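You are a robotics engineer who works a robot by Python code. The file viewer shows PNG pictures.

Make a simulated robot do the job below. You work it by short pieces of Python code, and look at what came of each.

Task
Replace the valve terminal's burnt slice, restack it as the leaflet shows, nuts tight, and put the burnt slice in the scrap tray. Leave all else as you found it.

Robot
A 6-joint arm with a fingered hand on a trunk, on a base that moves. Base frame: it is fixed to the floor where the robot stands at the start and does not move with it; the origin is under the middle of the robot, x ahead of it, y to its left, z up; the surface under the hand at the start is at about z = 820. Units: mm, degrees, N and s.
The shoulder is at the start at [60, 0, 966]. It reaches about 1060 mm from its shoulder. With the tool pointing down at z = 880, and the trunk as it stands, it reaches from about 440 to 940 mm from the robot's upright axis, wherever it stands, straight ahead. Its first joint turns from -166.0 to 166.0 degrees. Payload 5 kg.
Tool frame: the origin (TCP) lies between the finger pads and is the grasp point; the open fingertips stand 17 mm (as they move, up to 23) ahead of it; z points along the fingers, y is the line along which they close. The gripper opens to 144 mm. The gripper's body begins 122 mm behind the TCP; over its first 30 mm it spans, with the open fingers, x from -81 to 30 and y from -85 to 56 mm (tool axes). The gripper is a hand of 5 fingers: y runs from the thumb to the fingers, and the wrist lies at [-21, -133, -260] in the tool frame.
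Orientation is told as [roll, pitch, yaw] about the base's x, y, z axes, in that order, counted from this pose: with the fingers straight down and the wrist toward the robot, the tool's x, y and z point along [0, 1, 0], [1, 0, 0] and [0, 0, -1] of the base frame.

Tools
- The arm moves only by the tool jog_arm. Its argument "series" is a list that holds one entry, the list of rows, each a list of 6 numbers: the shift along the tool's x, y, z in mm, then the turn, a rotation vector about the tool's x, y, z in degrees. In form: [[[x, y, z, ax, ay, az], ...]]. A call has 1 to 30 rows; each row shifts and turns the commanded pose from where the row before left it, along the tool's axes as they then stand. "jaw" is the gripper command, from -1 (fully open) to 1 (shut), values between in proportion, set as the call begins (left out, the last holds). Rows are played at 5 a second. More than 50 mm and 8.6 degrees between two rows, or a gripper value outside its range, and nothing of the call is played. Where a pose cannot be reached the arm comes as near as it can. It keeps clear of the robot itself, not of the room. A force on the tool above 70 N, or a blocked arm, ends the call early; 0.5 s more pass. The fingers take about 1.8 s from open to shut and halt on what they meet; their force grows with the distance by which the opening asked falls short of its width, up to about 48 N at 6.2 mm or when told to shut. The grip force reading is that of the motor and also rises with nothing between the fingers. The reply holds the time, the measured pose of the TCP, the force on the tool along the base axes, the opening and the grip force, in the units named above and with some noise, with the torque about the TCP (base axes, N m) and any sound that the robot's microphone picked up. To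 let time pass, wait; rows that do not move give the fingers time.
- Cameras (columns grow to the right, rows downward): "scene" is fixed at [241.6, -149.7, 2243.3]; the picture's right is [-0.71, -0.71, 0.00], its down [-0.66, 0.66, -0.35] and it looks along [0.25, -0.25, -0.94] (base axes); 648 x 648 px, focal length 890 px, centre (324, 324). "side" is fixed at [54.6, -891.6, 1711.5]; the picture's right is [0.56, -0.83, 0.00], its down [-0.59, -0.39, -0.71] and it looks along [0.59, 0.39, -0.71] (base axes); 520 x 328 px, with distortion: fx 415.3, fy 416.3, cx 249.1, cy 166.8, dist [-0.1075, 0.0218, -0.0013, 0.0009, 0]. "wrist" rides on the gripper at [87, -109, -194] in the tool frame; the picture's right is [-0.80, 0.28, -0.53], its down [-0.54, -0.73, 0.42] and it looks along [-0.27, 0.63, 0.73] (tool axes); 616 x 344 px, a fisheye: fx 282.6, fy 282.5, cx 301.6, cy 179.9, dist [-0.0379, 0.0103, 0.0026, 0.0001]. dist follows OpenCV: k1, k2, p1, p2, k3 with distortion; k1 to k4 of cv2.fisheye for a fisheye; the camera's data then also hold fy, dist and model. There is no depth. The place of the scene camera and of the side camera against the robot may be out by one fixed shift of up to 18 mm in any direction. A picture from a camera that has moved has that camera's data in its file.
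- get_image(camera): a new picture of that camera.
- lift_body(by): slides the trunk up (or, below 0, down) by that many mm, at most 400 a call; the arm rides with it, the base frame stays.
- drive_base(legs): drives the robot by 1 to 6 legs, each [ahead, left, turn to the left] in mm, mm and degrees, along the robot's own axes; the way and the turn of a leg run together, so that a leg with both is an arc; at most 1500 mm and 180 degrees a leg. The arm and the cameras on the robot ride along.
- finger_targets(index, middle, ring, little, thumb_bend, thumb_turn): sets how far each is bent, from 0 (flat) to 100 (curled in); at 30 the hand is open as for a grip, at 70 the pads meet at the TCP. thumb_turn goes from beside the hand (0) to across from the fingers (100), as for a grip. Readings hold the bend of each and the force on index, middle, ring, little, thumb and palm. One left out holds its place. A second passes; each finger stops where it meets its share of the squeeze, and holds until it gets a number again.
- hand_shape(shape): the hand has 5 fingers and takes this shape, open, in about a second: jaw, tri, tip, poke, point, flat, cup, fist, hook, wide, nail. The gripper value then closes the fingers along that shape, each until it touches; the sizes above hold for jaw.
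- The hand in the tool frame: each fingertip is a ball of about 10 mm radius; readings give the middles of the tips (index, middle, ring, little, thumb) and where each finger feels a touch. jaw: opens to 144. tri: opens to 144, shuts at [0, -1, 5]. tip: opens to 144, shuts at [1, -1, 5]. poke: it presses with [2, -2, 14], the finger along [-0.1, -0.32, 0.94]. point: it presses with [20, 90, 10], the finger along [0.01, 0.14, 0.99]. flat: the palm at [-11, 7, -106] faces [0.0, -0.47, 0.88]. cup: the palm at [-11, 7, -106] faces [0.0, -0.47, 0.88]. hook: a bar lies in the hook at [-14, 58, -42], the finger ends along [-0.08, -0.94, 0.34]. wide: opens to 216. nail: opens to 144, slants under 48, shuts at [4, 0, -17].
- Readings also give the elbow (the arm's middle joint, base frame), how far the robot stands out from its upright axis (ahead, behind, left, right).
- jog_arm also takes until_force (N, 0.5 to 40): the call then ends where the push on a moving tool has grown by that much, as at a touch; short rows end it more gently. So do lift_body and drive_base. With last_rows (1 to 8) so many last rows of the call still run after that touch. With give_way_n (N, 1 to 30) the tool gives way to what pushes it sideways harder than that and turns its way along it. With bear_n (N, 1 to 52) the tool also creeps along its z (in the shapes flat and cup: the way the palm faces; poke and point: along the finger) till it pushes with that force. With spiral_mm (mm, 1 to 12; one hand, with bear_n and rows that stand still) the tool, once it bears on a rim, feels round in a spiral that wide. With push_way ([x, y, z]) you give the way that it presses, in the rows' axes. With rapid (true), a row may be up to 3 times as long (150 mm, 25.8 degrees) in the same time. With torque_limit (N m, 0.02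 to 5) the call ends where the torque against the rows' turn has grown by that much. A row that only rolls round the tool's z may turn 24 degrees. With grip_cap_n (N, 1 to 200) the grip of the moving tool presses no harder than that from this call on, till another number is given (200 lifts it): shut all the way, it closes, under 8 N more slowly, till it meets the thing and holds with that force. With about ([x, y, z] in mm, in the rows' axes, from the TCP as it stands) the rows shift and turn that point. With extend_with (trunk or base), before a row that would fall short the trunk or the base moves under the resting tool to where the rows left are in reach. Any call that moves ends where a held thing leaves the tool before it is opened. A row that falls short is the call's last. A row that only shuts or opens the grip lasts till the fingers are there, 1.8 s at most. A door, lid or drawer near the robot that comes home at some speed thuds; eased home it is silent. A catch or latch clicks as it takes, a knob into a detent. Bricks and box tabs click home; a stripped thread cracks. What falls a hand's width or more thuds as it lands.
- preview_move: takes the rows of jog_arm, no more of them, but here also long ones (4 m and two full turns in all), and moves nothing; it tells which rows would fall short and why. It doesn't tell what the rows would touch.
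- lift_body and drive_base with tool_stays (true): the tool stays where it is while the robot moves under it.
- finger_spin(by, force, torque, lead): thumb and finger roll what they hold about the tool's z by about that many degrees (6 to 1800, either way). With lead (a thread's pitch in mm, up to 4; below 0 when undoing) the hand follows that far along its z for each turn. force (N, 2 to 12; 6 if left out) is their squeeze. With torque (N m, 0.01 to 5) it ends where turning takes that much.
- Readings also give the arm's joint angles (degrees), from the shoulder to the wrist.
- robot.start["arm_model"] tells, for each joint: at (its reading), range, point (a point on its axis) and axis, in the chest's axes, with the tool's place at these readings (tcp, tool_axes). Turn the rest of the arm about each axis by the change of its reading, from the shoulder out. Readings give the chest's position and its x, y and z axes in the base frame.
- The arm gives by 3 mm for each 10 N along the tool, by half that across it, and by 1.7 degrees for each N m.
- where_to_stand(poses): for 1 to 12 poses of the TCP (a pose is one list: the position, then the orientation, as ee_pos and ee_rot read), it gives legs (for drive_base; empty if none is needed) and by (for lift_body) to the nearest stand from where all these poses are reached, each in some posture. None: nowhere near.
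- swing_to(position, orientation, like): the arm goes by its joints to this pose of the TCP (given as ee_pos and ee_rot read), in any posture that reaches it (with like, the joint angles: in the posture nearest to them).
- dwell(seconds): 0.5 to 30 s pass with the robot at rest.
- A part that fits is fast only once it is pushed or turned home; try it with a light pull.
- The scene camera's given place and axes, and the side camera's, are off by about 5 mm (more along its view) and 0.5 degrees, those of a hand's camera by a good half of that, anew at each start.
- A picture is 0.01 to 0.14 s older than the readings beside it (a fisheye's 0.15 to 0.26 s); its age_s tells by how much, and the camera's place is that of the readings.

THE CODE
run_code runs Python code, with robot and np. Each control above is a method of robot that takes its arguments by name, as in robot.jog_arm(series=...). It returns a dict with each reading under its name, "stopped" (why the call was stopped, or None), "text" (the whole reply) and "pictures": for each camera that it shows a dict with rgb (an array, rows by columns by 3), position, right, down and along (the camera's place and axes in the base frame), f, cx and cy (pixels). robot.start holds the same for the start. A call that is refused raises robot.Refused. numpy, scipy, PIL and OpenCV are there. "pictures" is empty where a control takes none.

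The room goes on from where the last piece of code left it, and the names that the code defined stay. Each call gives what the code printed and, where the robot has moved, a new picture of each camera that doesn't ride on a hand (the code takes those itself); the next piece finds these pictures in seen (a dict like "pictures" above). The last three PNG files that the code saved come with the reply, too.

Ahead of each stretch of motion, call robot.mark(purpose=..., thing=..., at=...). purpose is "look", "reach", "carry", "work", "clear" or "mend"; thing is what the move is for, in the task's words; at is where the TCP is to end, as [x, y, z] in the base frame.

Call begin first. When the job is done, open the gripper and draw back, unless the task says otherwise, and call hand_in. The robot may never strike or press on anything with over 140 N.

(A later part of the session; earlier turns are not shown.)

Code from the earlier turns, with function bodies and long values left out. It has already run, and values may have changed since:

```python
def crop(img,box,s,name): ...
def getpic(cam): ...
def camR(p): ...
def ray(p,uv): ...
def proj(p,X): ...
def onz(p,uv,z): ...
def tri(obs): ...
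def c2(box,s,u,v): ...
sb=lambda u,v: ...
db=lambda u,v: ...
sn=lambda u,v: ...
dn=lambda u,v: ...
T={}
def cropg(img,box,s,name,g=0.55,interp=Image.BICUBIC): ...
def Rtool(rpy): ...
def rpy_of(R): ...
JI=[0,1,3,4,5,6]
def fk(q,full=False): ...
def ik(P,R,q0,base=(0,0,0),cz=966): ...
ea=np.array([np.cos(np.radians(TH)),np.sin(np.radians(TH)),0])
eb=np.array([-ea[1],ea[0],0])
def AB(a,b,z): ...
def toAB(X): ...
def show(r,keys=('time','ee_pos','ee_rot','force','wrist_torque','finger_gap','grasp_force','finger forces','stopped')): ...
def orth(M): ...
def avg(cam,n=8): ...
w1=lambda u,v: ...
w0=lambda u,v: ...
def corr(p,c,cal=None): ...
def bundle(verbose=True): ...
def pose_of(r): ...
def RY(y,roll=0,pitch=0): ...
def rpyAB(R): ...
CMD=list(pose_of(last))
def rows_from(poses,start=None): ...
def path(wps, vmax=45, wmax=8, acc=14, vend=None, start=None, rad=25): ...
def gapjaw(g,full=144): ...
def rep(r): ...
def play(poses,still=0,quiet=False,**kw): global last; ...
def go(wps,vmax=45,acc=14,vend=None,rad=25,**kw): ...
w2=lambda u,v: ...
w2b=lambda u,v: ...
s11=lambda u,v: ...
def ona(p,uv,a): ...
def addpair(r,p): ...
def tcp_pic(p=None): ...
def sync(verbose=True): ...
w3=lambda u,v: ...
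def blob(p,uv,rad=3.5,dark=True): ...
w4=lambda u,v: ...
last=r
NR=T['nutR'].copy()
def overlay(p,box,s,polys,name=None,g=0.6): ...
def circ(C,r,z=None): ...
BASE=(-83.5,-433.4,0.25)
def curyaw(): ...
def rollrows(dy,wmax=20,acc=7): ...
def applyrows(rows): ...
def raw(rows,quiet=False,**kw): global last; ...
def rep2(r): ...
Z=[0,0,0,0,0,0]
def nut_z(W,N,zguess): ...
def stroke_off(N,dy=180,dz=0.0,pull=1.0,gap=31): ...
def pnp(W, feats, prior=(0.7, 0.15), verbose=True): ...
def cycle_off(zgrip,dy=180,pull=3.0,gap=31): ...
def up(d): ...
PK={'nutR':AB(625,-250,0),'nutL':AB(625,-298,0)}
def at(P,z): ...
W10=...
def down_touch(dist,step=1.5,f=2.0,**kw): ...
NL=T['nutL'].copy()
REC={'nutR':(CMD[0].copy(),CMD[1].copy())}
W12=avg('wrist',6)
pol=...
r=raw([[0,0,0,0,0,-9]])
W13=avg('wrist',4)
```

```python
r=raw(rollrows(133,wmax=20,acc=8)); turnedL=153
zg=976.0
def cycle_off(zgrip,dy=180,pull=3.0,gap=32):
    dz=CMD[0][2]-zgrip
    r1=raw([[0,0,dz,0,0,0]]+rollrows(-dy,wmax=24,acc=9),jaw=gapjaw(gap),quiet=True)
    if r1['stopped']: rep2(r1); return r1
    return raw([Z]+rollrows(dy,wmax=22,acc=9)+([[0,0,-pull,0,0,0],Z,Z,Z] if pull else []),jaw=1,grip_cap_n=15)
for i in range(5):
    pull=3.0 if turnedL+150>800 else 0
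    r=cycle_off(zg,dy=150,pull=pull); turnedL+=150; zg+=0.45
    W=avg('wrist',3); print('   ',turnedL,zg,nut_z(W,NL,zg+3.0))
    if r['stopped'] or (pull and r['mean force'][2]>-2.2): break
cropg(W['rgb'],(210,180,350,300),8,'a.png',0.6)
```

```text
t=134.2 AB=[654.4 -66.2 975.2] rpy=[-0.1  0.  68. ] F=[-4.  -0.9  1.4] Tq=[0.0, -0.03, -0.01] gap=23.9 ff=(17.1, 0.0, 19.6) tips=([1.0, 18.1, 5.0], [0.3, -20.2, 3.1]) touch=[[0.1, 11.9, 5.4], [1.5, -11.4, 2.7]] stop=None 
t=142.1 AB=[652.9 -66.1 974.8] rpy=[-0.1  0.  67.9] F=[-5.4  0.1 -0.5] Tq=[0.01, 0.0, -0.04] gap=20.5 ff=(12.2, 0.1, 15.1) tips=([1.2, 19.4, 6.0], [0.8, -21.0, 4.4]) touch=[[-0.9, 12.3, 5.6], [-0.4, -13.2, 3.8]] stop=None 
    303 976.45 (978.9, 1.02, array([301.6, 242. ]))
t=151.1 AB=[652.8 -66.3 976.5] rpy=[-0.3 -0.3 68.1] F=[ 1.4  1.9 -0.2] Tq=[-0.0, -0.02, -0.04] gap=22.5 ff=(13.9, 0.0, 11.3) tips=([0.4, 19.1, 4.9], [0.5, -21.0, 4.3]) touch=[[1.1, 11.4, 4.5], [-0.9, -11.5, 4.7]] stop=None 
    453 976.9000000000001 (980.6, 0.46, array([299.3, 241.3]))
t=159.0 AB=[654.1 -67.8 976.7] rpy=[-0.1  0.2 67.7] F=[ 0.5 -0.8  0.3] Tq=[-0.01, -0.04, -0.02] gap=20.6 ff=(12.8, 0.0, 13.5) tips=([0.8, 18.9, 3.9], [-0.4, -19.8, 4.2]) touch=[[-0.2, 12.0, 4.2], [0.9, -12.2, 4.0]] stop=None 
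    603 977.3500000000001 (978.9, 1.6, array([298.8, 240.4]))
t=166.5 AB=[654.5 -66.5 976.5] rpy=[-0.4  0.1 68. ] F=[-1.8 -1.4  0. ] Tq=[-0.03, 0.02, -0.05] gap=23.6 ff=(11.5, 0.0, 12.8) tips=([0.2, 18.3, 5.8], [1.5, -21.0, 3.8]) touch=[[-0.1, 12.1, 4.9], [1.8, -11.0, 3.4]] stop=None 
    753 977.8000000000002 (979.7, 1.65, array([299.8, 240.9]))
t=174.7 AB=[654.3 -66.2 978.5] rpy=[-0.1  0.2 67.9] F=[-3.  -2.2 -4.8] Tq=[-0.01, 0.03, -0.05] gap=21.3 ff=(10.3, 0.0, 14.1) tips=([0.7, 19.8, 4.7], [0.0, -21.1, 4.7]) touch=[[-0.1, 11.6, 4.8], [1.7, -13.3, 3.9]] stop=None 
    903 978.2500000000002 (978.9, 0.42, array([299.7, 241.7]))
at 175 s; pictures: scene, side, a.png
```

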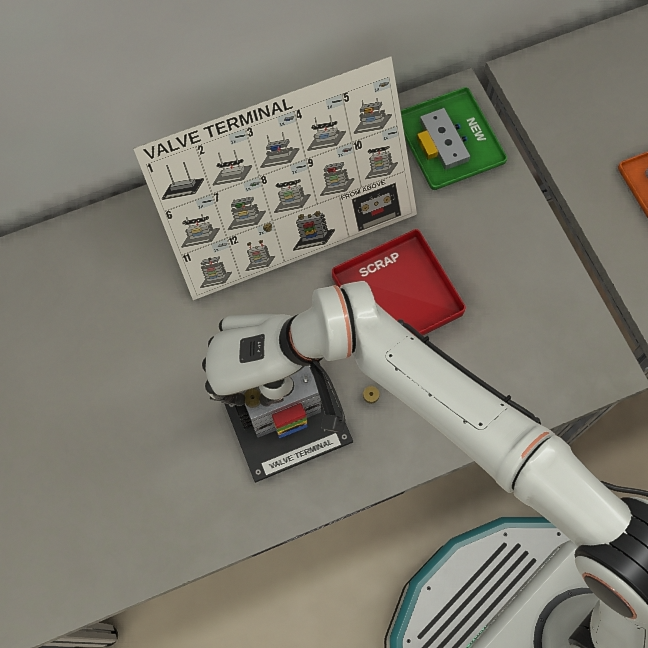

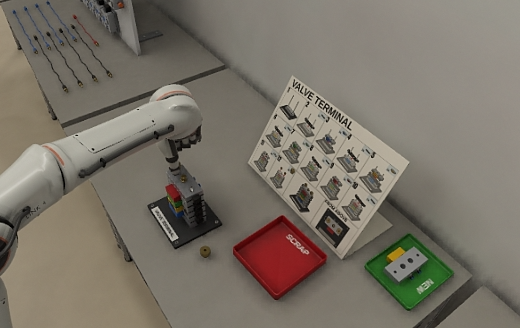

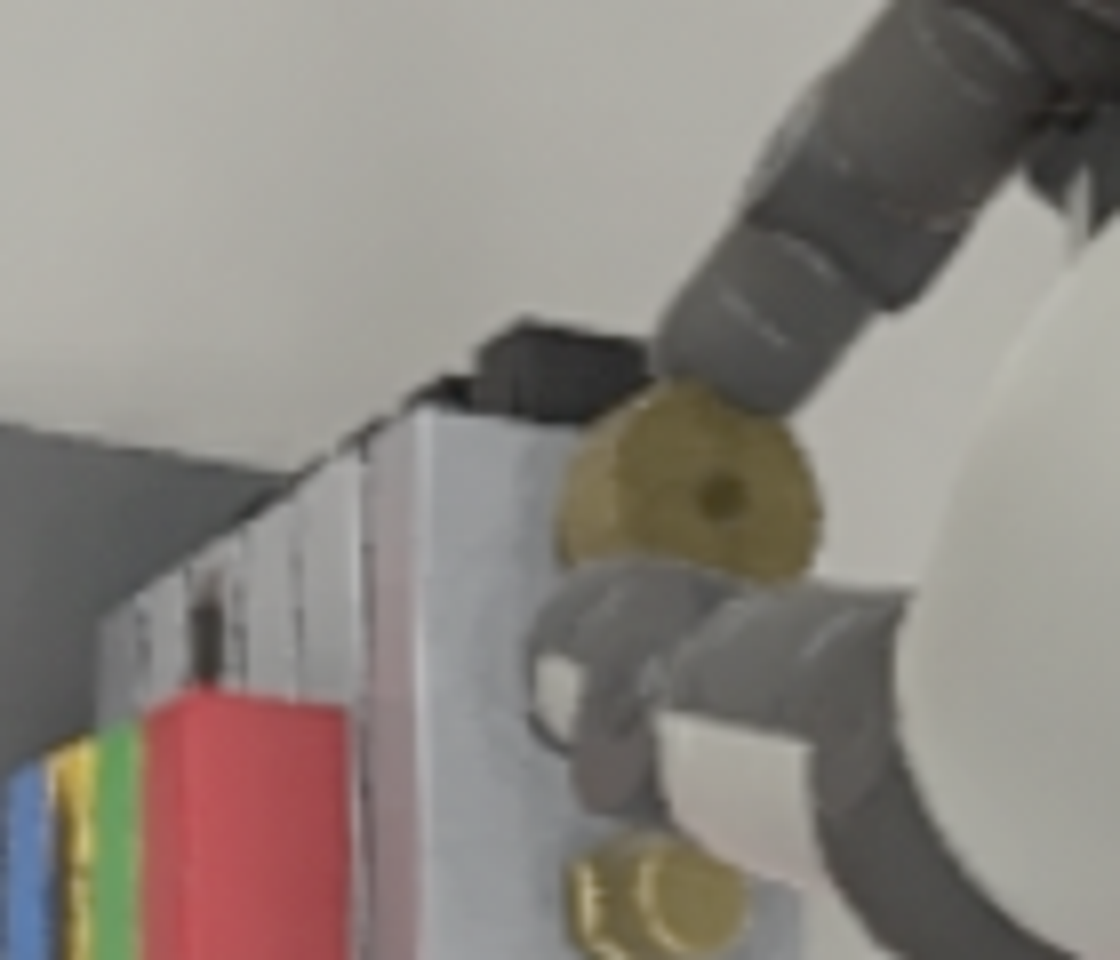

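```python
for i in range(6):
    r=cycle_off(zg,dy=150,pull=3); turnedL+=150; zg+=0.45
    W=avg('wrist',3); print('   ',turnedL,zg,nut_z(W,NL,zg+3.0))
    if r['stopped'] or (r['mean force'][2]>-2.2): break
cropg(W['rgb'],(210,180,350,300),8,'a.png',0.6)
```

```text
t=182.2 AB=[654.9 -67.7 978.7] rpy=[-0.2  0.3 67.7] F=[-1.4 -0.  -5.6] Tq=[-0.0, 0.03, -0.01] gap=21.1 ff=(12.2, 0.0, 13.0) tips=([0.8, 20.2, 4.9], [0.9, -20.8, 3.9]) touch=[[1.8, 12.9, 4.9], [-1.7, -13.4, 4.8]] stop=None 
    1053 978.7000000000003 (980.5, 1.72, array([298.4, 241.4]))
t=189.3 AB=[654.7 -66.3 978.3] rpy=[-0.2  0.1 67.9] F=[ 0.6  2.2 -6.1] Tq=[0.05, -0.01, -0.04] gap=21.1 ff=(14.1, 0.0, 11.4) tips=([0.9, 19.4, 5.1], [0.1, -20.5, 3.1]) touch=[[0.9, 11.6, 5.3], [1.0, -12.3, 4.2]] stop=None 
    1203 979.1500000000003 (981.1, 2.01, array([299. , 240.7]))
t=196.5 AB=[655.1 -66.9 979.1] rpy=[-0.1  0.1 67.7] F=[-2.3  0.6 -6.1] Tq=[0.05, 0.0, -0.01] gap=19.2 ff=(13.1, 0.1, 12.4) tips=([0.6, 18.3, 6.0], [0.3, -21.0, 3.8]) touch=[[0.3, 12.0, 5.9], [2.4, -12.9, 3.3]] stop=None 
    1353 979.6000000000004 (983.1, 0.36, array([298.6, 241.5]))
t=203.5 AB=[656.2 -66.4 981.5] rpy=[ 0.1  0.2 67.6] F=[-2.   0.3 -1.4] Tq=[0.03, 0.03, 0.0] gap=23.0 ff=(12.5, 0.0, 13.5) tips=([0.3, 19.8, 5.8], [-0.3, -20.7, 4.0]) touch=[[-1.4, 11.8, 4.8], [-0.7, -12.9, 3.1]] stop=None 
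    1503 980.0500000000004 (985.8, 1.11, array([300.5, 242.5]))
at 204 s; pictures: scene, side, a.png
```

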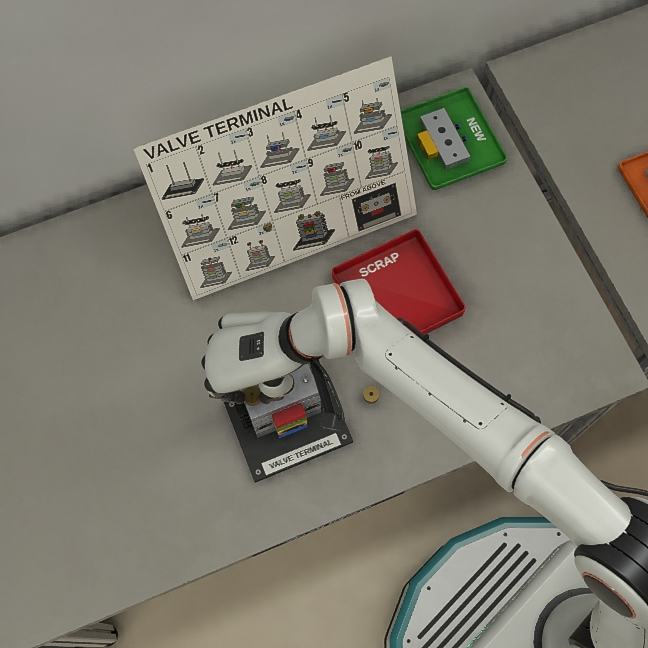

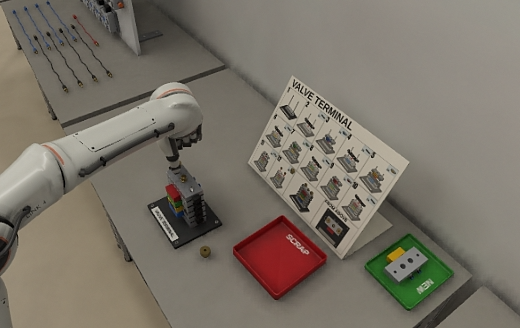

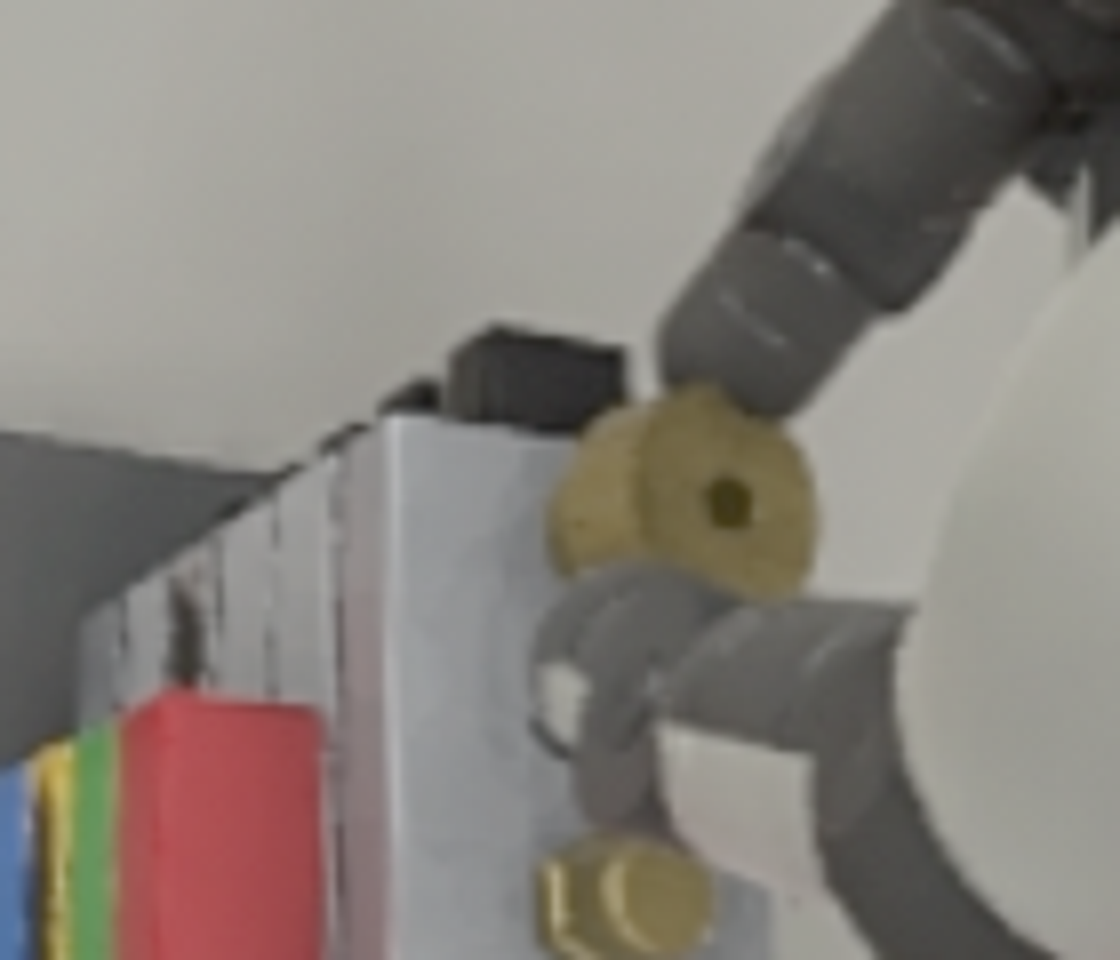

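```python
robot.mark(purpose='carry',thing='left nut',at=at(PK['nutL'],843).tolist())
r=raw(rows_from([up(d) for d in (2,5,9,13,18,23)]),until_force=5)
W14=avg('wrist',6); cropg(W14['rgb'],(190,180,350,320),8,'a.png',0.6)
qn=np.array([last['joint angles'][i] for i in JI])
for (a,b,z,y) in [(625,-298,843,0),(625,-298,843,30),(625,-298,843,68),(640,-380,840,0),(640,-380,840,20),(570,-250,843,0),(570,-250,843,68),(770,-200,840,0),(770,-200,843,68),(770,-60,840,0),(770,-100,840,90),(600,70,840,0),(740,70,840,0),(600,200,840,0),(600,-420,840,90),(771,-370,850,0)]:
    q,e=ik(AB(a,b,z),RY(y),[0,0,110,-40,50,30] if y<30 else qn,BASE,966); print((a,b,z,y),q,round(e,1))
```

```text
t=205.9 AB=[ 655.8  -66.5 1005.3] rpy=[-0.1  0.2 67.4] F=[ 0.5 -0.3 -0.4] Tq=[-0.02, 0.01, -0.01] gap=23.0 ff=(12.3, 0.1, 12.6) tips=([0.3, 19.8, 5.8], [0.8, -21.4, 2.8]) touch=[[-0.8, 11.9, 4.9], [-1.5, -13.3, 3.3]] stop=None 
(625, -298, 843, 0) [  8.4  -4.9 132.4 -33.9  21.4  33.5] 0.0
(625, -298, 843, 30) [ 19.   -2.1 129.5  33.7  27.6 -66.6] 0.0
(625, -298, 843, 68) [  25.6    8.9  116.6   30.7   59.9 -115.9] 0.0
(640, -380, 840, 0) [ 21.7  -4.  132.   -7.3  17.4  -0.6] 0.0
(640, -380, 840, 20) [ 28.5  -1.4 129.2  34.2  26.9 -66.3] 0.0
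(570, -250, 843, 0) [ -2.3 -10.7 138.1 -47.1  27.2  51.5] 0.0
(570, -250, 843, 68) [  19.     0.9  126.2   34.2   53.9 -110.9] 0.0
(770, -200, 840, 0) [  2.   20.  102.1 -37.3  29.8  36.5] 0.0
(770, -200, 843, 68) [  15.5   30.8   85.6   25.6   60.5 -100.1] 0.0
(770, -60, 840, 0) [-10.7  29.6  87.9 -45.7  41.4  46.9] 0.0
(770, -100, 840, 90) [   7.7   42.9   66.4   17.7   77.5 -111.9] 0.0
(600, 70, 840, 0) [-32.   24.9  95.1 -57.5  53.3  68. ] 0.0
(740, 70, 840, 0) [-21.8  39.3  72.4 -50.2  53.9  50.8] 0.0
(600, 200, 840, 0) [-38.4  43.   66.3 -57.2  67.6  60.3] 0.0
(600, -420, 840, 90) [  39.8   15.9  107.8   12.    86.3 -148.6] 0.0
(771, -370, 850, 0) [ 20.9  14.5 108.2  -9.6  23.5  -0.9] 0.0
at 206 s; pictures: scene, side, a.png
```

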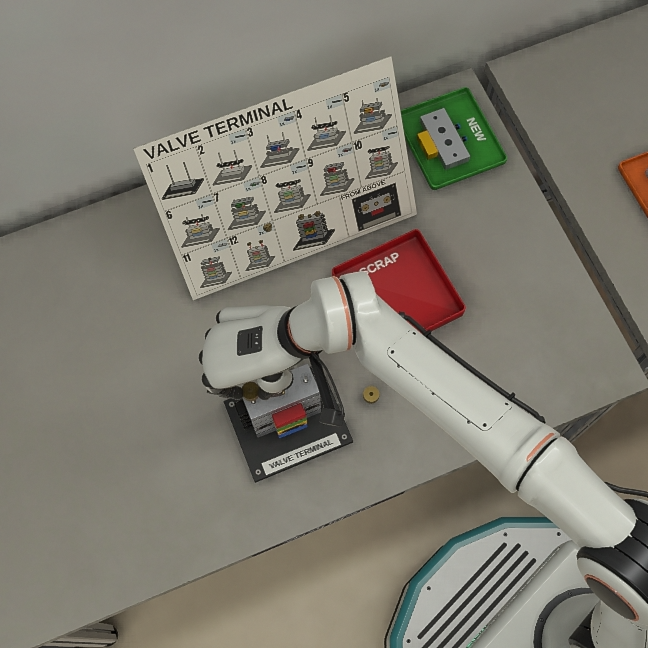

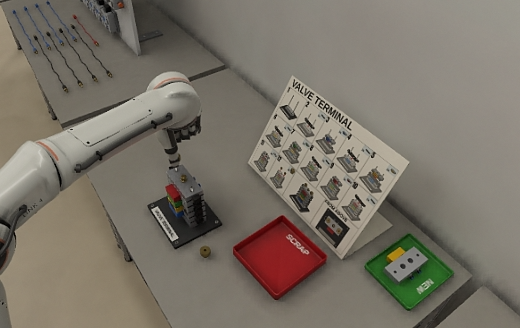

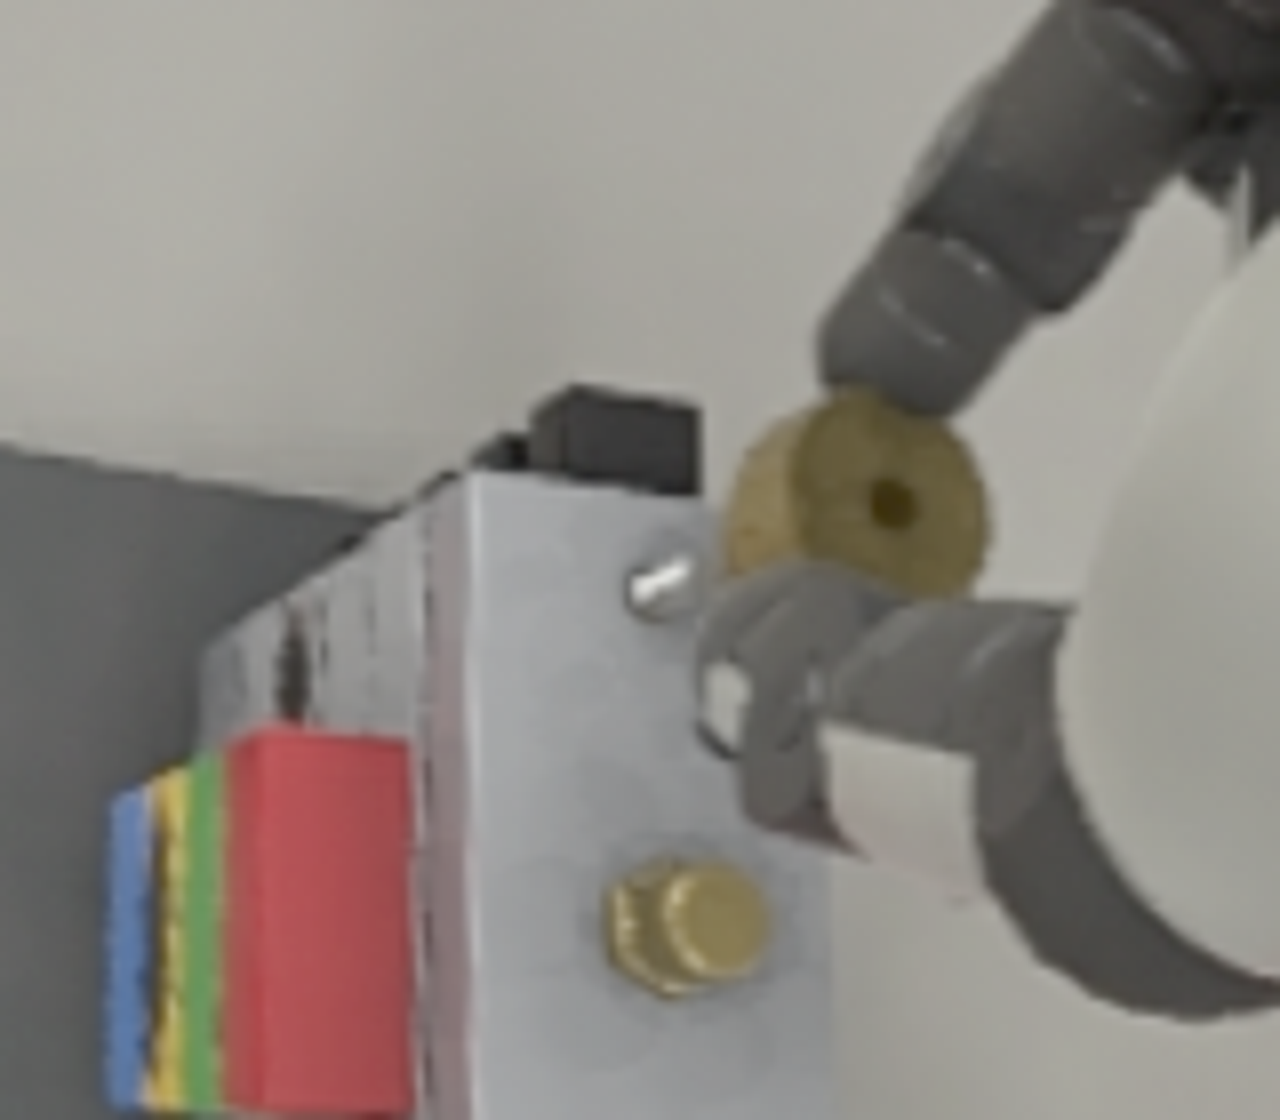

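```python
PK['nutL']=AB(620,-310,0)
r=go([(AB(650,-90,1018),RY(64)),(at(PK['nutL'],1000),RY(35)),(at(PK['nutL'],852),RY(30))],rad=60)
r=down_touch(14,step=2)
W15=avg('wrist',6); cropg(W15['rgb'],(190,160,350,300),8,'a.png',0.6)
```

```text
t=209.3 AB=[ 619.2 -310.3  853.5] rpy=[ 0.1  0.  29.7] F=[-0.2  0.4  0. ] Tq=[-0.01, 0.03, -0.01] gap=19.0 gf=6.5 ff=[5.4, 0.0, 0.0, 0.0, 5.5, 0.0] stop=None {'touch': [[-1.0, 11.9, 6.2], None, None, None, [-0.7, -13.7, 3.8]], "joints allow a turn about the tool's z of": [0.0, -100.0]}
t=211.0 AB=[ 619.7 -309.7  843.4] rpy=[ 0.1  0.  29.7] F=[-0.2  0.2 -0.3] Tq=[0.03, -0.03, -0.01] gap=19.5 ff=(5.6, 0.0, 5.7) tips=([0.6, 18.5, 6.3], [1.1, -22.0, 4.1]) touch=[[-0.6, 11.6, 6.2], [-1.6, -12.7, 3.6]] stop=stopped in row 6: the force on the tool changed by as much as was asked; the commanded pose now lies on the row's line, as far along as the tool got {'stopped in row 6': "the force on the tool changed by as much as was asked; the commanded pose now lies on the row's line, as far along as the tool got"}
at 211 s; pictures: scene, side, a.png
```

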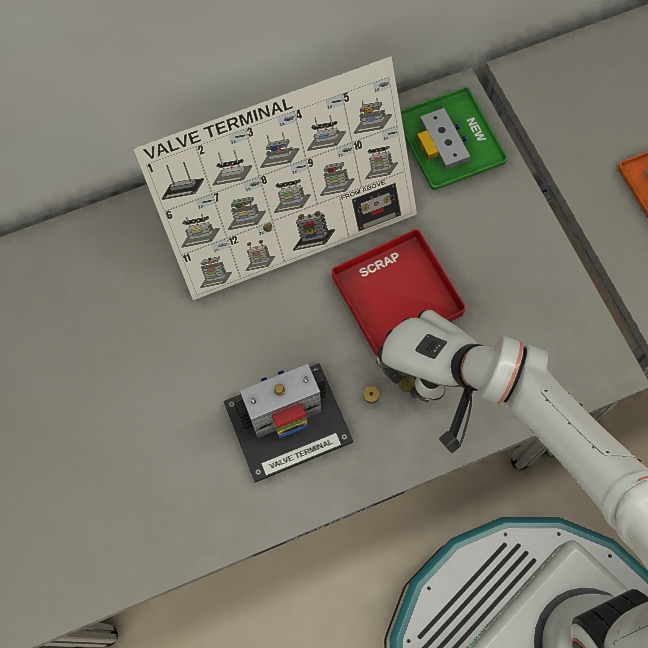

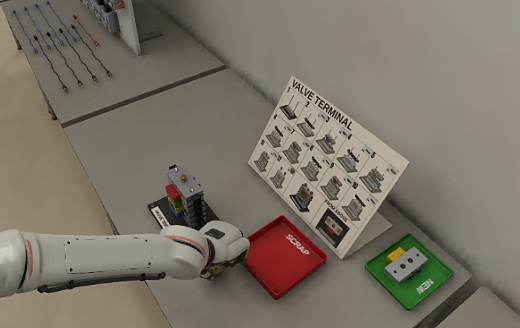

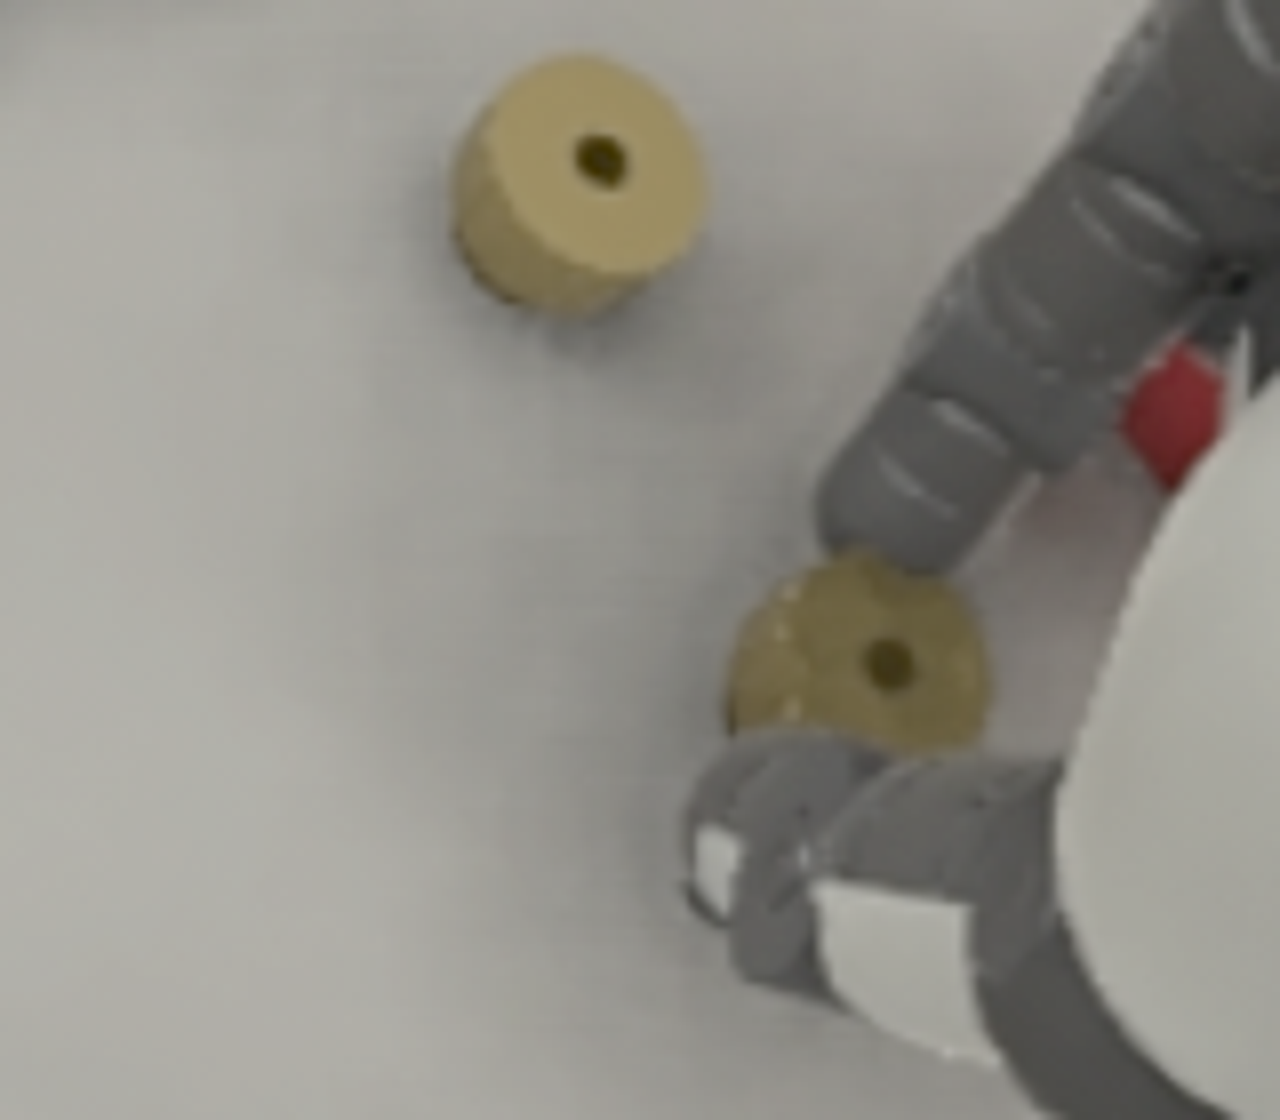

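```python
REC['nutL']=(CMD[0].copy(),CMD[1].copy())
S2=avg('scene',12)
robot.mark(purpose='clear',thing='left nut',at=at(PK['nutL'],900).tolist())
r=raw([Z],jaw=gapjaw(42),quiet=True)
W16=avg('wrist',6)
C0=(NL+NR)/2
robot.mark(purpose='reach',thing='end plate',at=at(C0,953).tolist())
r=go([(at(PK['nutL'],930),RY(28)),(AB(630,-250,1012),RY(15)),(at(C0,1012),RY(0))],rad=50,jaw=gapjaw(70))
r=robot.hand_shape(shape='tri'); last=r; print(r['text'])
W17=avg('wrist',8)
pol=[([T[k]],(255,0,0)) for k in ['plug','scrFL','scrFR','scrBR','topFL','topFR','topBL','topBR','tabLBO']]+[([at(NR,968)],(0,0,255)),([at(NL,968)],(0,0,255))]
overlay(corr(W17,'wrist'),(130,130,400,344),5.5,pol,'a.png')
cropg(S2['rgb'],(225,355,345,450),11,'b.png',0.7)
```

```text
t=215.2 AB=[ 654.7 -106.4 1012.7] rpy=[-0.2  0.2 -0.2] F=[-0.5  0.1  0.1] Tq=[-0.02, -0.04, -0.02] gap=67.5 gf=0.1 ff=[0.1, 0.1, 0.1, 0.0, 0.0, 0.0] stop=None {"joints allow a turn about the tool's z of": [90.0, -140.0]}
time: 216.1
ee_pos: [563.3, -350.8, 1013.2]
ee_rot: [-0.1, 0.1, -22.8]
force: [0.8, -0.3, 0.8]
wrist_torque: [-0.02, -0.01, -0.01]
finger_gap: 133.4
grasp_force: 0.0
shape: tri
bend: [31.0, 33.0, 95.0, 96.0, 34.0, 98.0]
finger forces: [0.0, 0.2, 0.0, 0.0, 0.0, 0.0]
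fingertips: [[13.3, 81.5, 5.6], [-12.9, 77.6, 5.5], [-34.5, -9.6, -79.1], [-50.7, -11.3, -88.1], [-0.5, -82.8, 3.2]]
joint angles: [-14.4, 3.0, 0.0, 98.5, -43.7, 59.7, 33.3]
elbow: [32.1, -420.9, 1315.5]
trunk travel left (down, up): [-375.0, 215.0]
robot x, y, heading: [-83.9, -432.2, -0.5]
stands out: [743.0, 319.0, 319.0, 319.0]
chest position: [-83.5, -433.7, 965.4]
chest axes: [[1.0, -0.0044, -0.0009], [0.0044, 1.0, -0.0006], [0.0009, 0.0006, 1.0]]
at 219 s; pictures: scene, side, a.png, b.png
```

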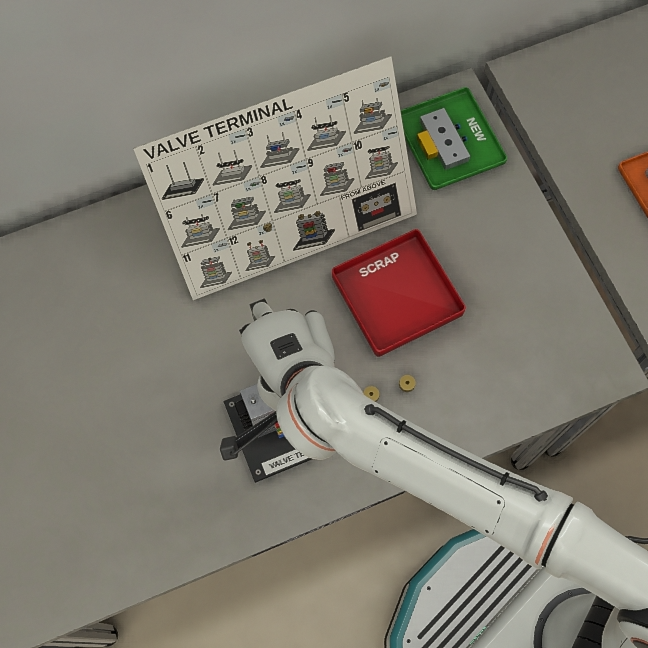

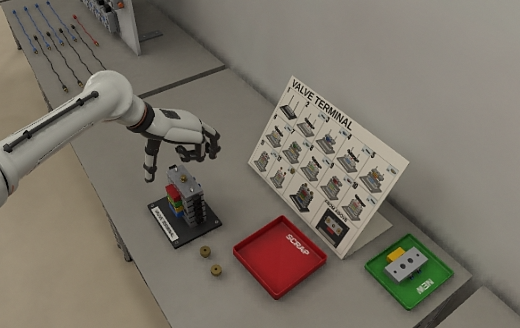

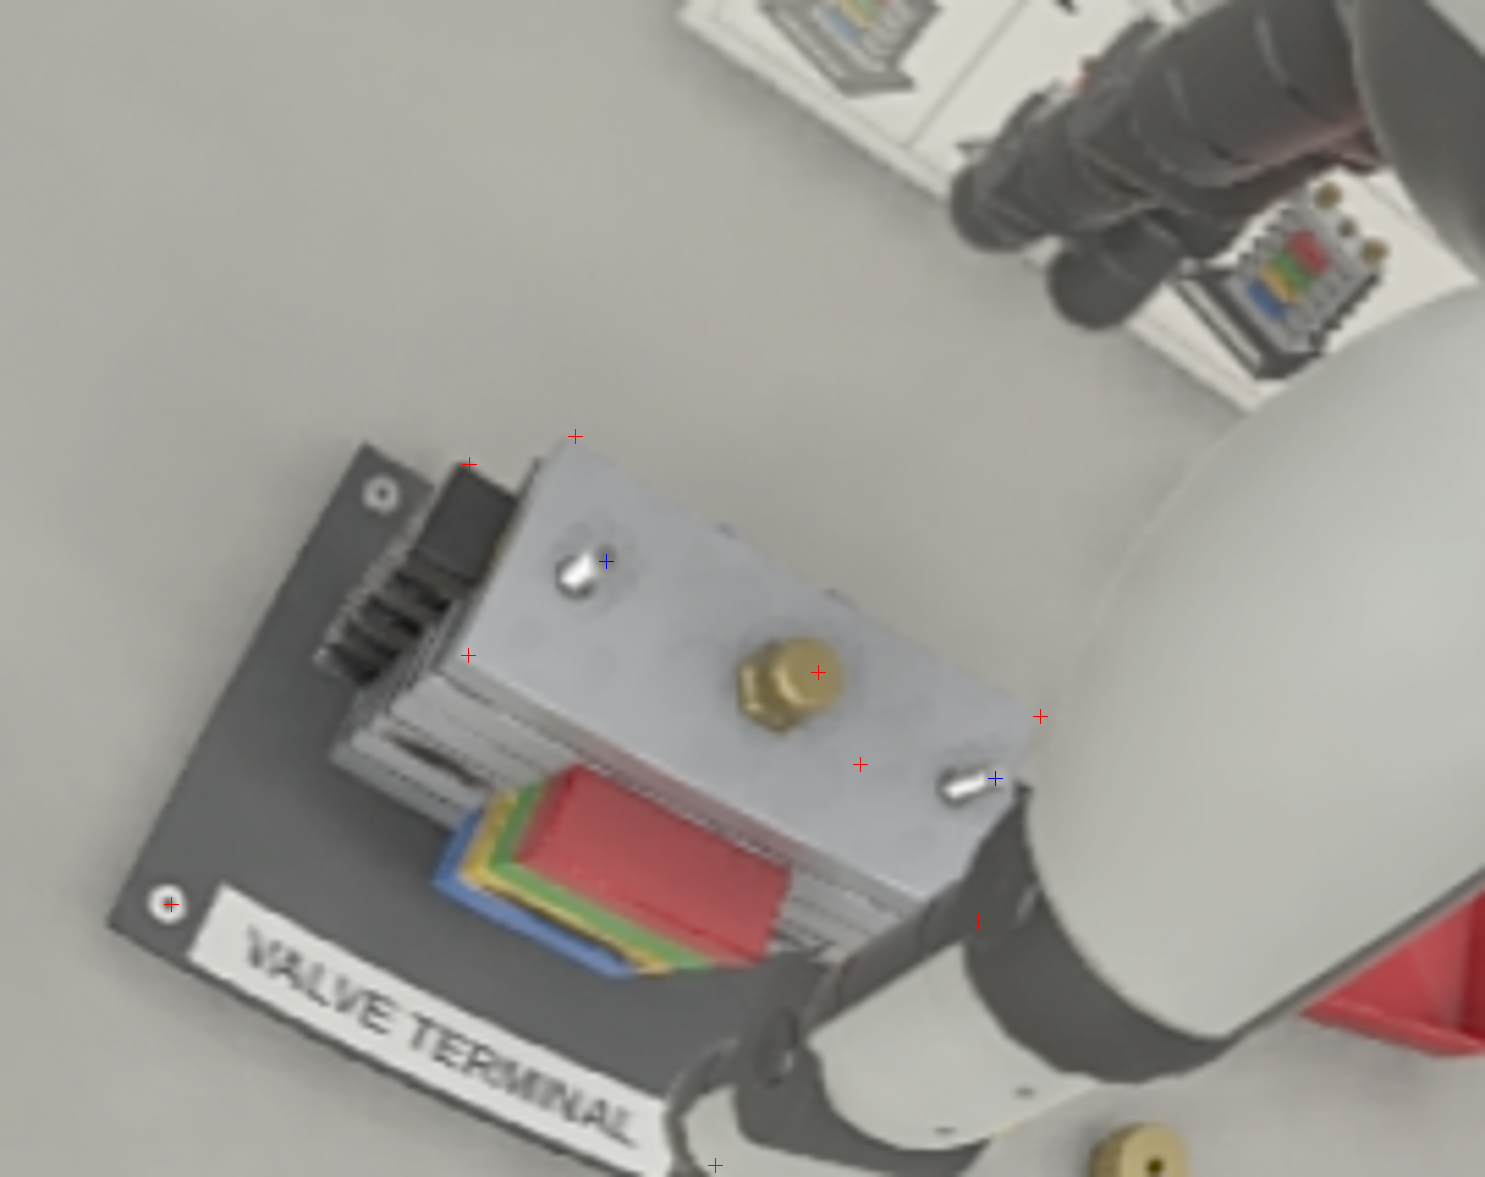

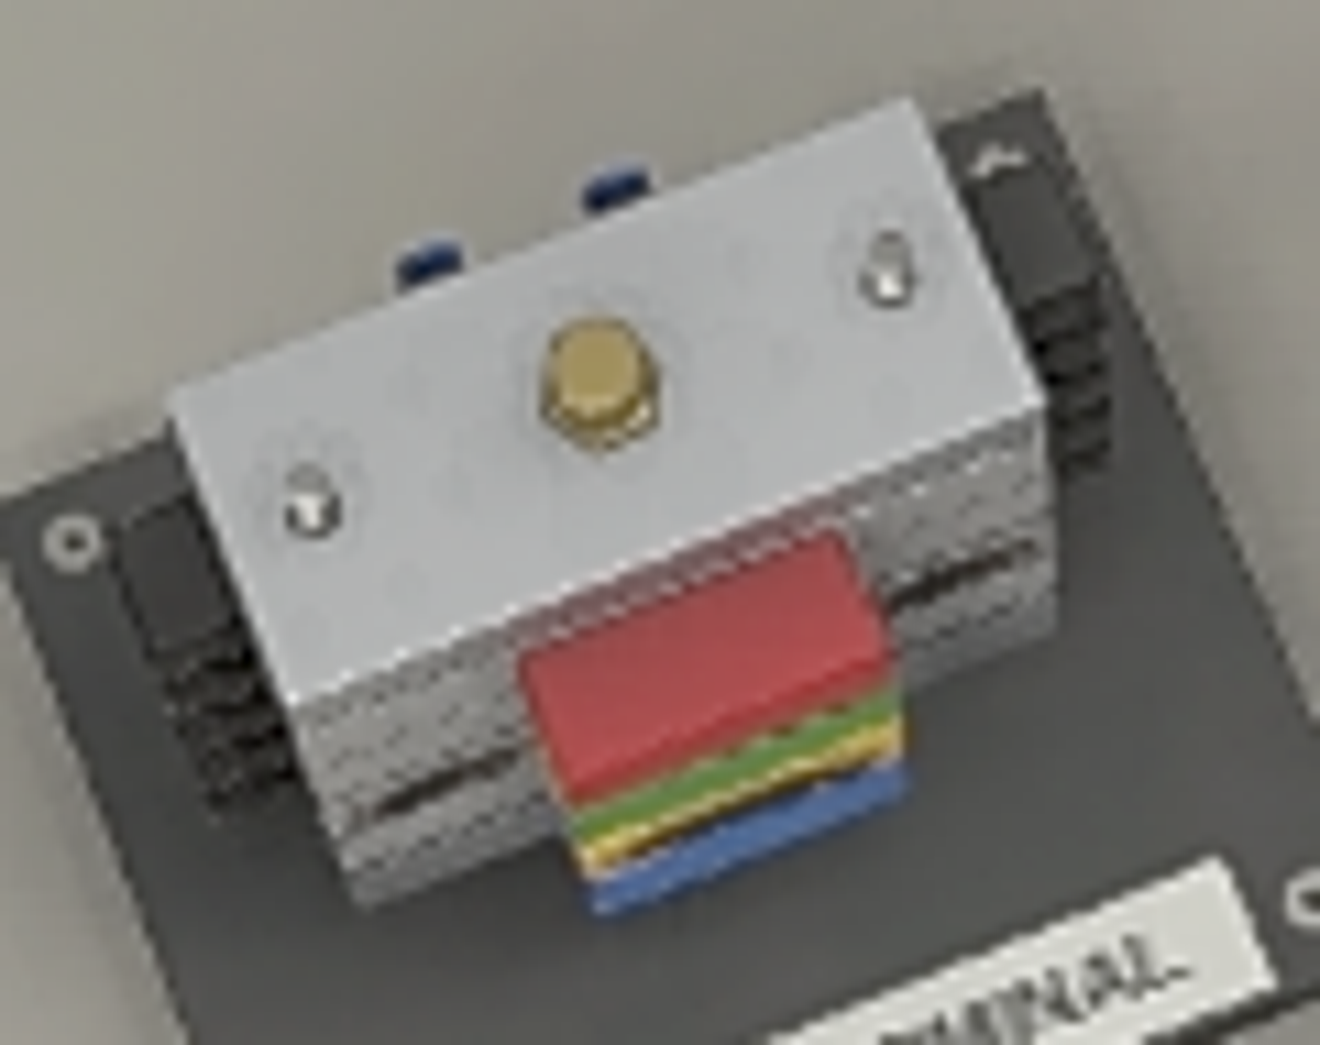

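```python
PSI=0.38
def TF(u,v,z):  # terminal frame: u toward the back, v to the left
    c,s=np.cos(np.radians(PSI)),np.sin(np.radians(PSI)); return at(C0+(c*u-s*v)*ea+(s*u+c*v)*eb,z)
def toTF(X):
    d=np.array(X)-C0; c,s=np.cos(np.radians(PSI)),np.sin(np.radians(PSI)); a,b=d@ea,d@eb; return np.array([c*a+s*b,-s*a+c*b,X[2]])
def RT(y=0,roll=0,pitch=0): return RY(y+PSI,roll,pitch)
def rep3(r):
    P,R=pose_of(r); F=toAB(r.get('mean force',r['force'])); ff=r['finger forces']; ft=r['fingertips']
    print(f"t={r['time']} TF={toTF(P)} cmd={toTF(CMD[0])} rpy={rpyAB(R)} F={F} Tq={np.round(toAB(r['wrist_torque']),2).tolist()} gap={r['finger_gap']} ff={ff[0],ff[1],ff[4]}\n      tips={ft[0],ft[1],ft[4]} touch={[t for t in r.get('touch',[]) if t]} stop={(r['stopped'] or '')[:70]}", {k:v for k,v in r.items() if k not in robot.start and k not in('pictures','mean force','touch',"joints allow a turn about the tool's z of") and not k.startswith('stopped')} or '')
rep=rep2=rep3
r=go([(TF(-1,0.5,985),RT()),(TF(-1,0.5,955.5),RT())],vmax=18,acc=8,vend=4,jaw=gapjaw(64),still=1)
W18=avg('wrist',6)
r=raw([Z,Z,Z],jaw=1,grip_cap_n=20)
W19=avg('wrist',6)
cropg(W19['rgb'],(150,150,380,344),6,'a.png',0.6)
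```

```text
t=223.5 TF=[ -0.8  -0.4 955.9] cmd=[ -1.    0.5 955.5] rpy=[-0.1  0.1 -0.1] F=[-0.3  0.3  0. ] Tq=[-0.01, -0.0, 0.01] gap=63.9 ff=(0.1, 0.1, 0.0)
      tips=([12.7, 42.6, 5.9], [-11.8, 42.0, 6.1], [-0.8, -43.1, 4.4]) touch=[] stop= 
t=225.4 TF=[ -1.2  -0.1 955.7] cmd=[ -1.    0.5 955.5] rpy=[-0.2  0.2  0.3] F=[ 0.3 -0.1  0.1] Tq=[0.03, 0.02, 0.0] gap=43.7 ff=(10.0, 7.7, 17.5)
      tips=([13.2, 32.8, 6.1], [-13.1, 32.3, 5.2], [0.5, -31.7, 4.1]) touch=[[12.9, 25.3, 6.5], [-13.0, 25.5, 5.2], [0.0, -22.7, 3.5]] stop=
at 225 s; pictures: scene, side, a.png
```

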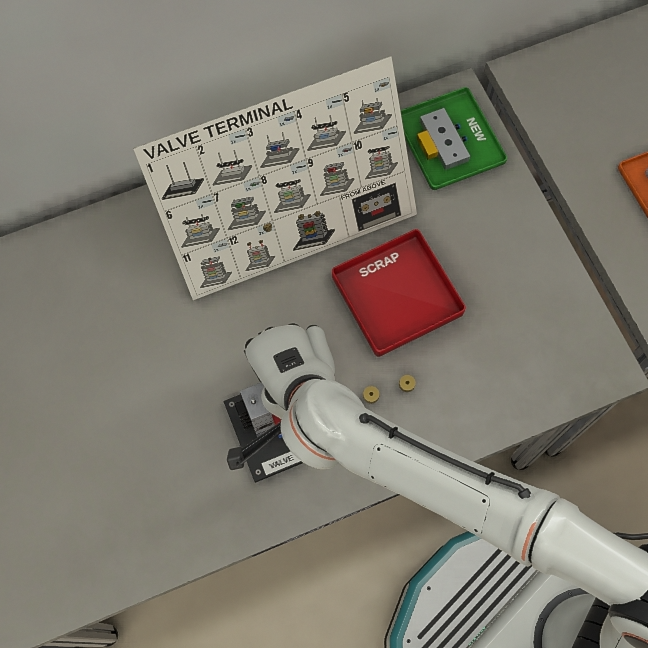

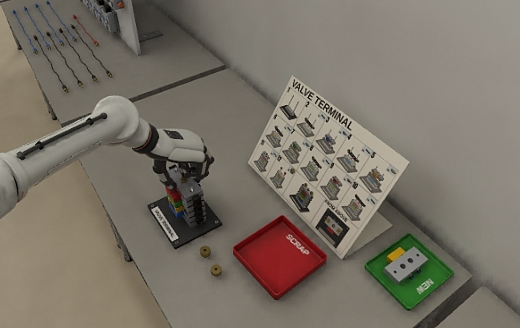

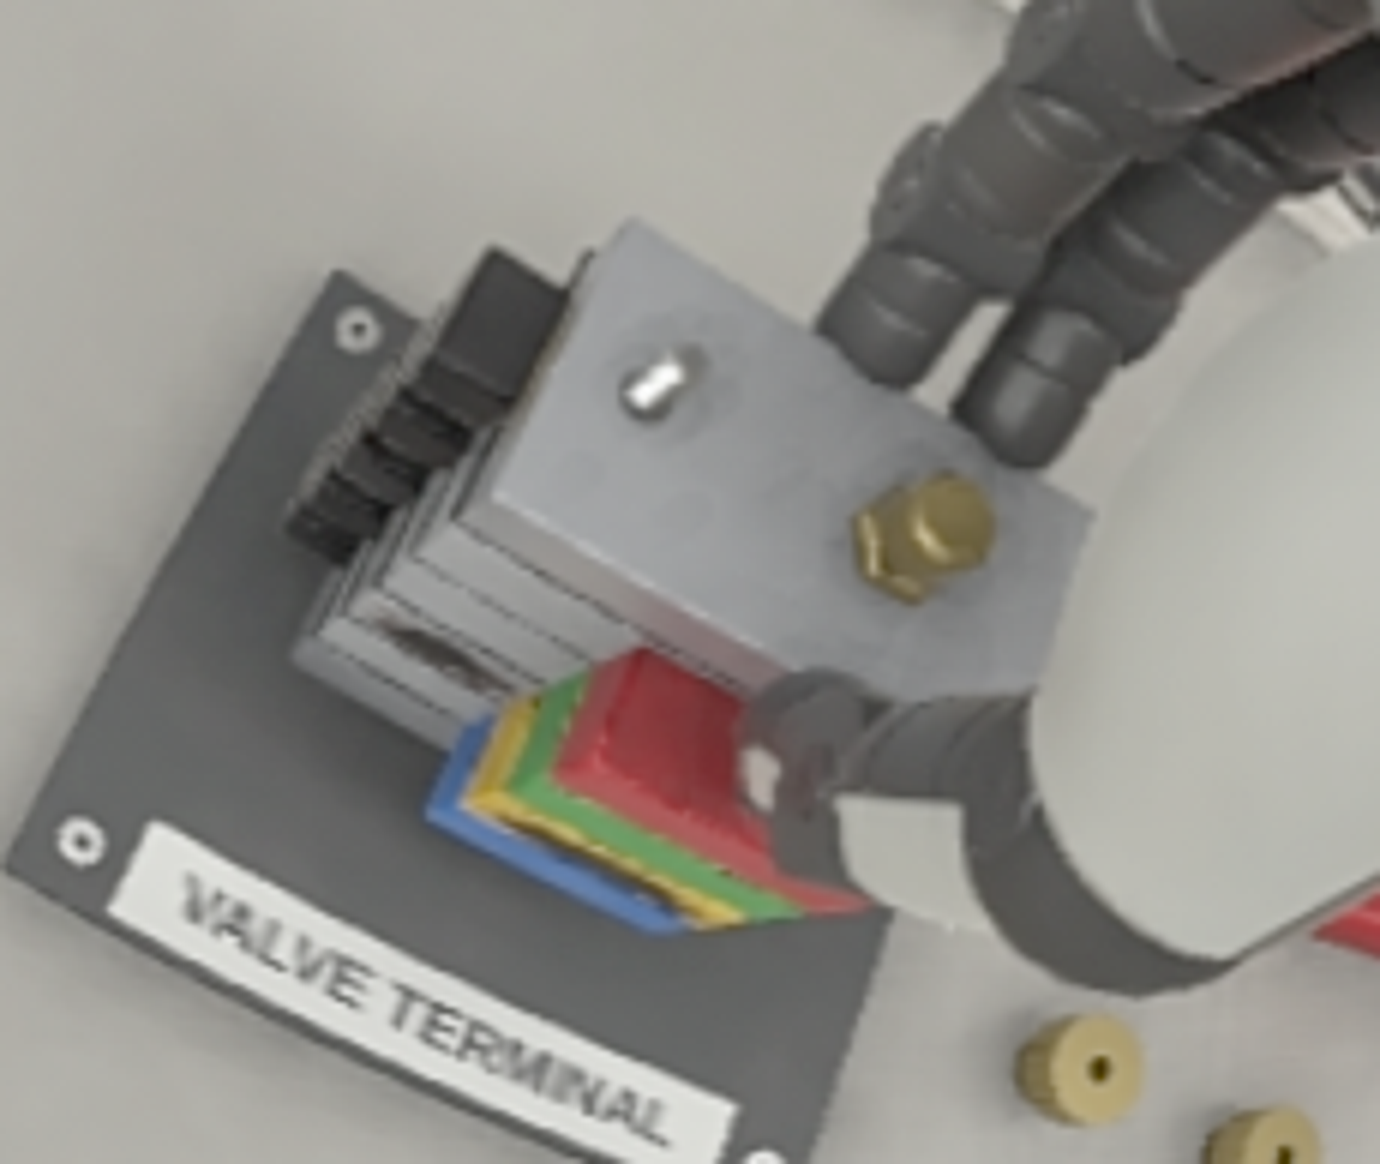

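```python
PK['plate']=AB(560,75,0); PK['red']=AB(680,75,0); PK['green']=AB(800,75,0)
GR={'plate':(CMD[0].copy(),CMD[1].copy())}
robot.mark(purpose='carry',thing='end plate',at=at(PK['plate'],840).tolist())
r=raw(rows_from([up(d) for d in (2,6,11,16,21,26,30)])+[Z,Z],until_force=8)
W20=avg('wrist',8)
cropg(W20['rgb'],(150,150,380,344),6,'a.png',0.6)
```

```text
t=227.4 TF=[  0.6   0.8 986. ] cmd=[ -1.    0.5 985.5] rpy=[-0.2  0.2  0.4] F=[-0.4 -0.  -1.9] Tq=[0.04, -0.0, 0.0] gap=43.5 ff=(9.6, 7.6, 17.4)
      tips=([12.2, 32.3, 5.5], [-12.4, 32.3, 5.1], [0.5, -31.7, 4.1]) touch=[[11.9, 25.3, 5.9], [-12.1, 24.8, 5.2], [0.0, -22.7, 4.2]] stop=
at 227 s; pictures: scene, side, a.png
```

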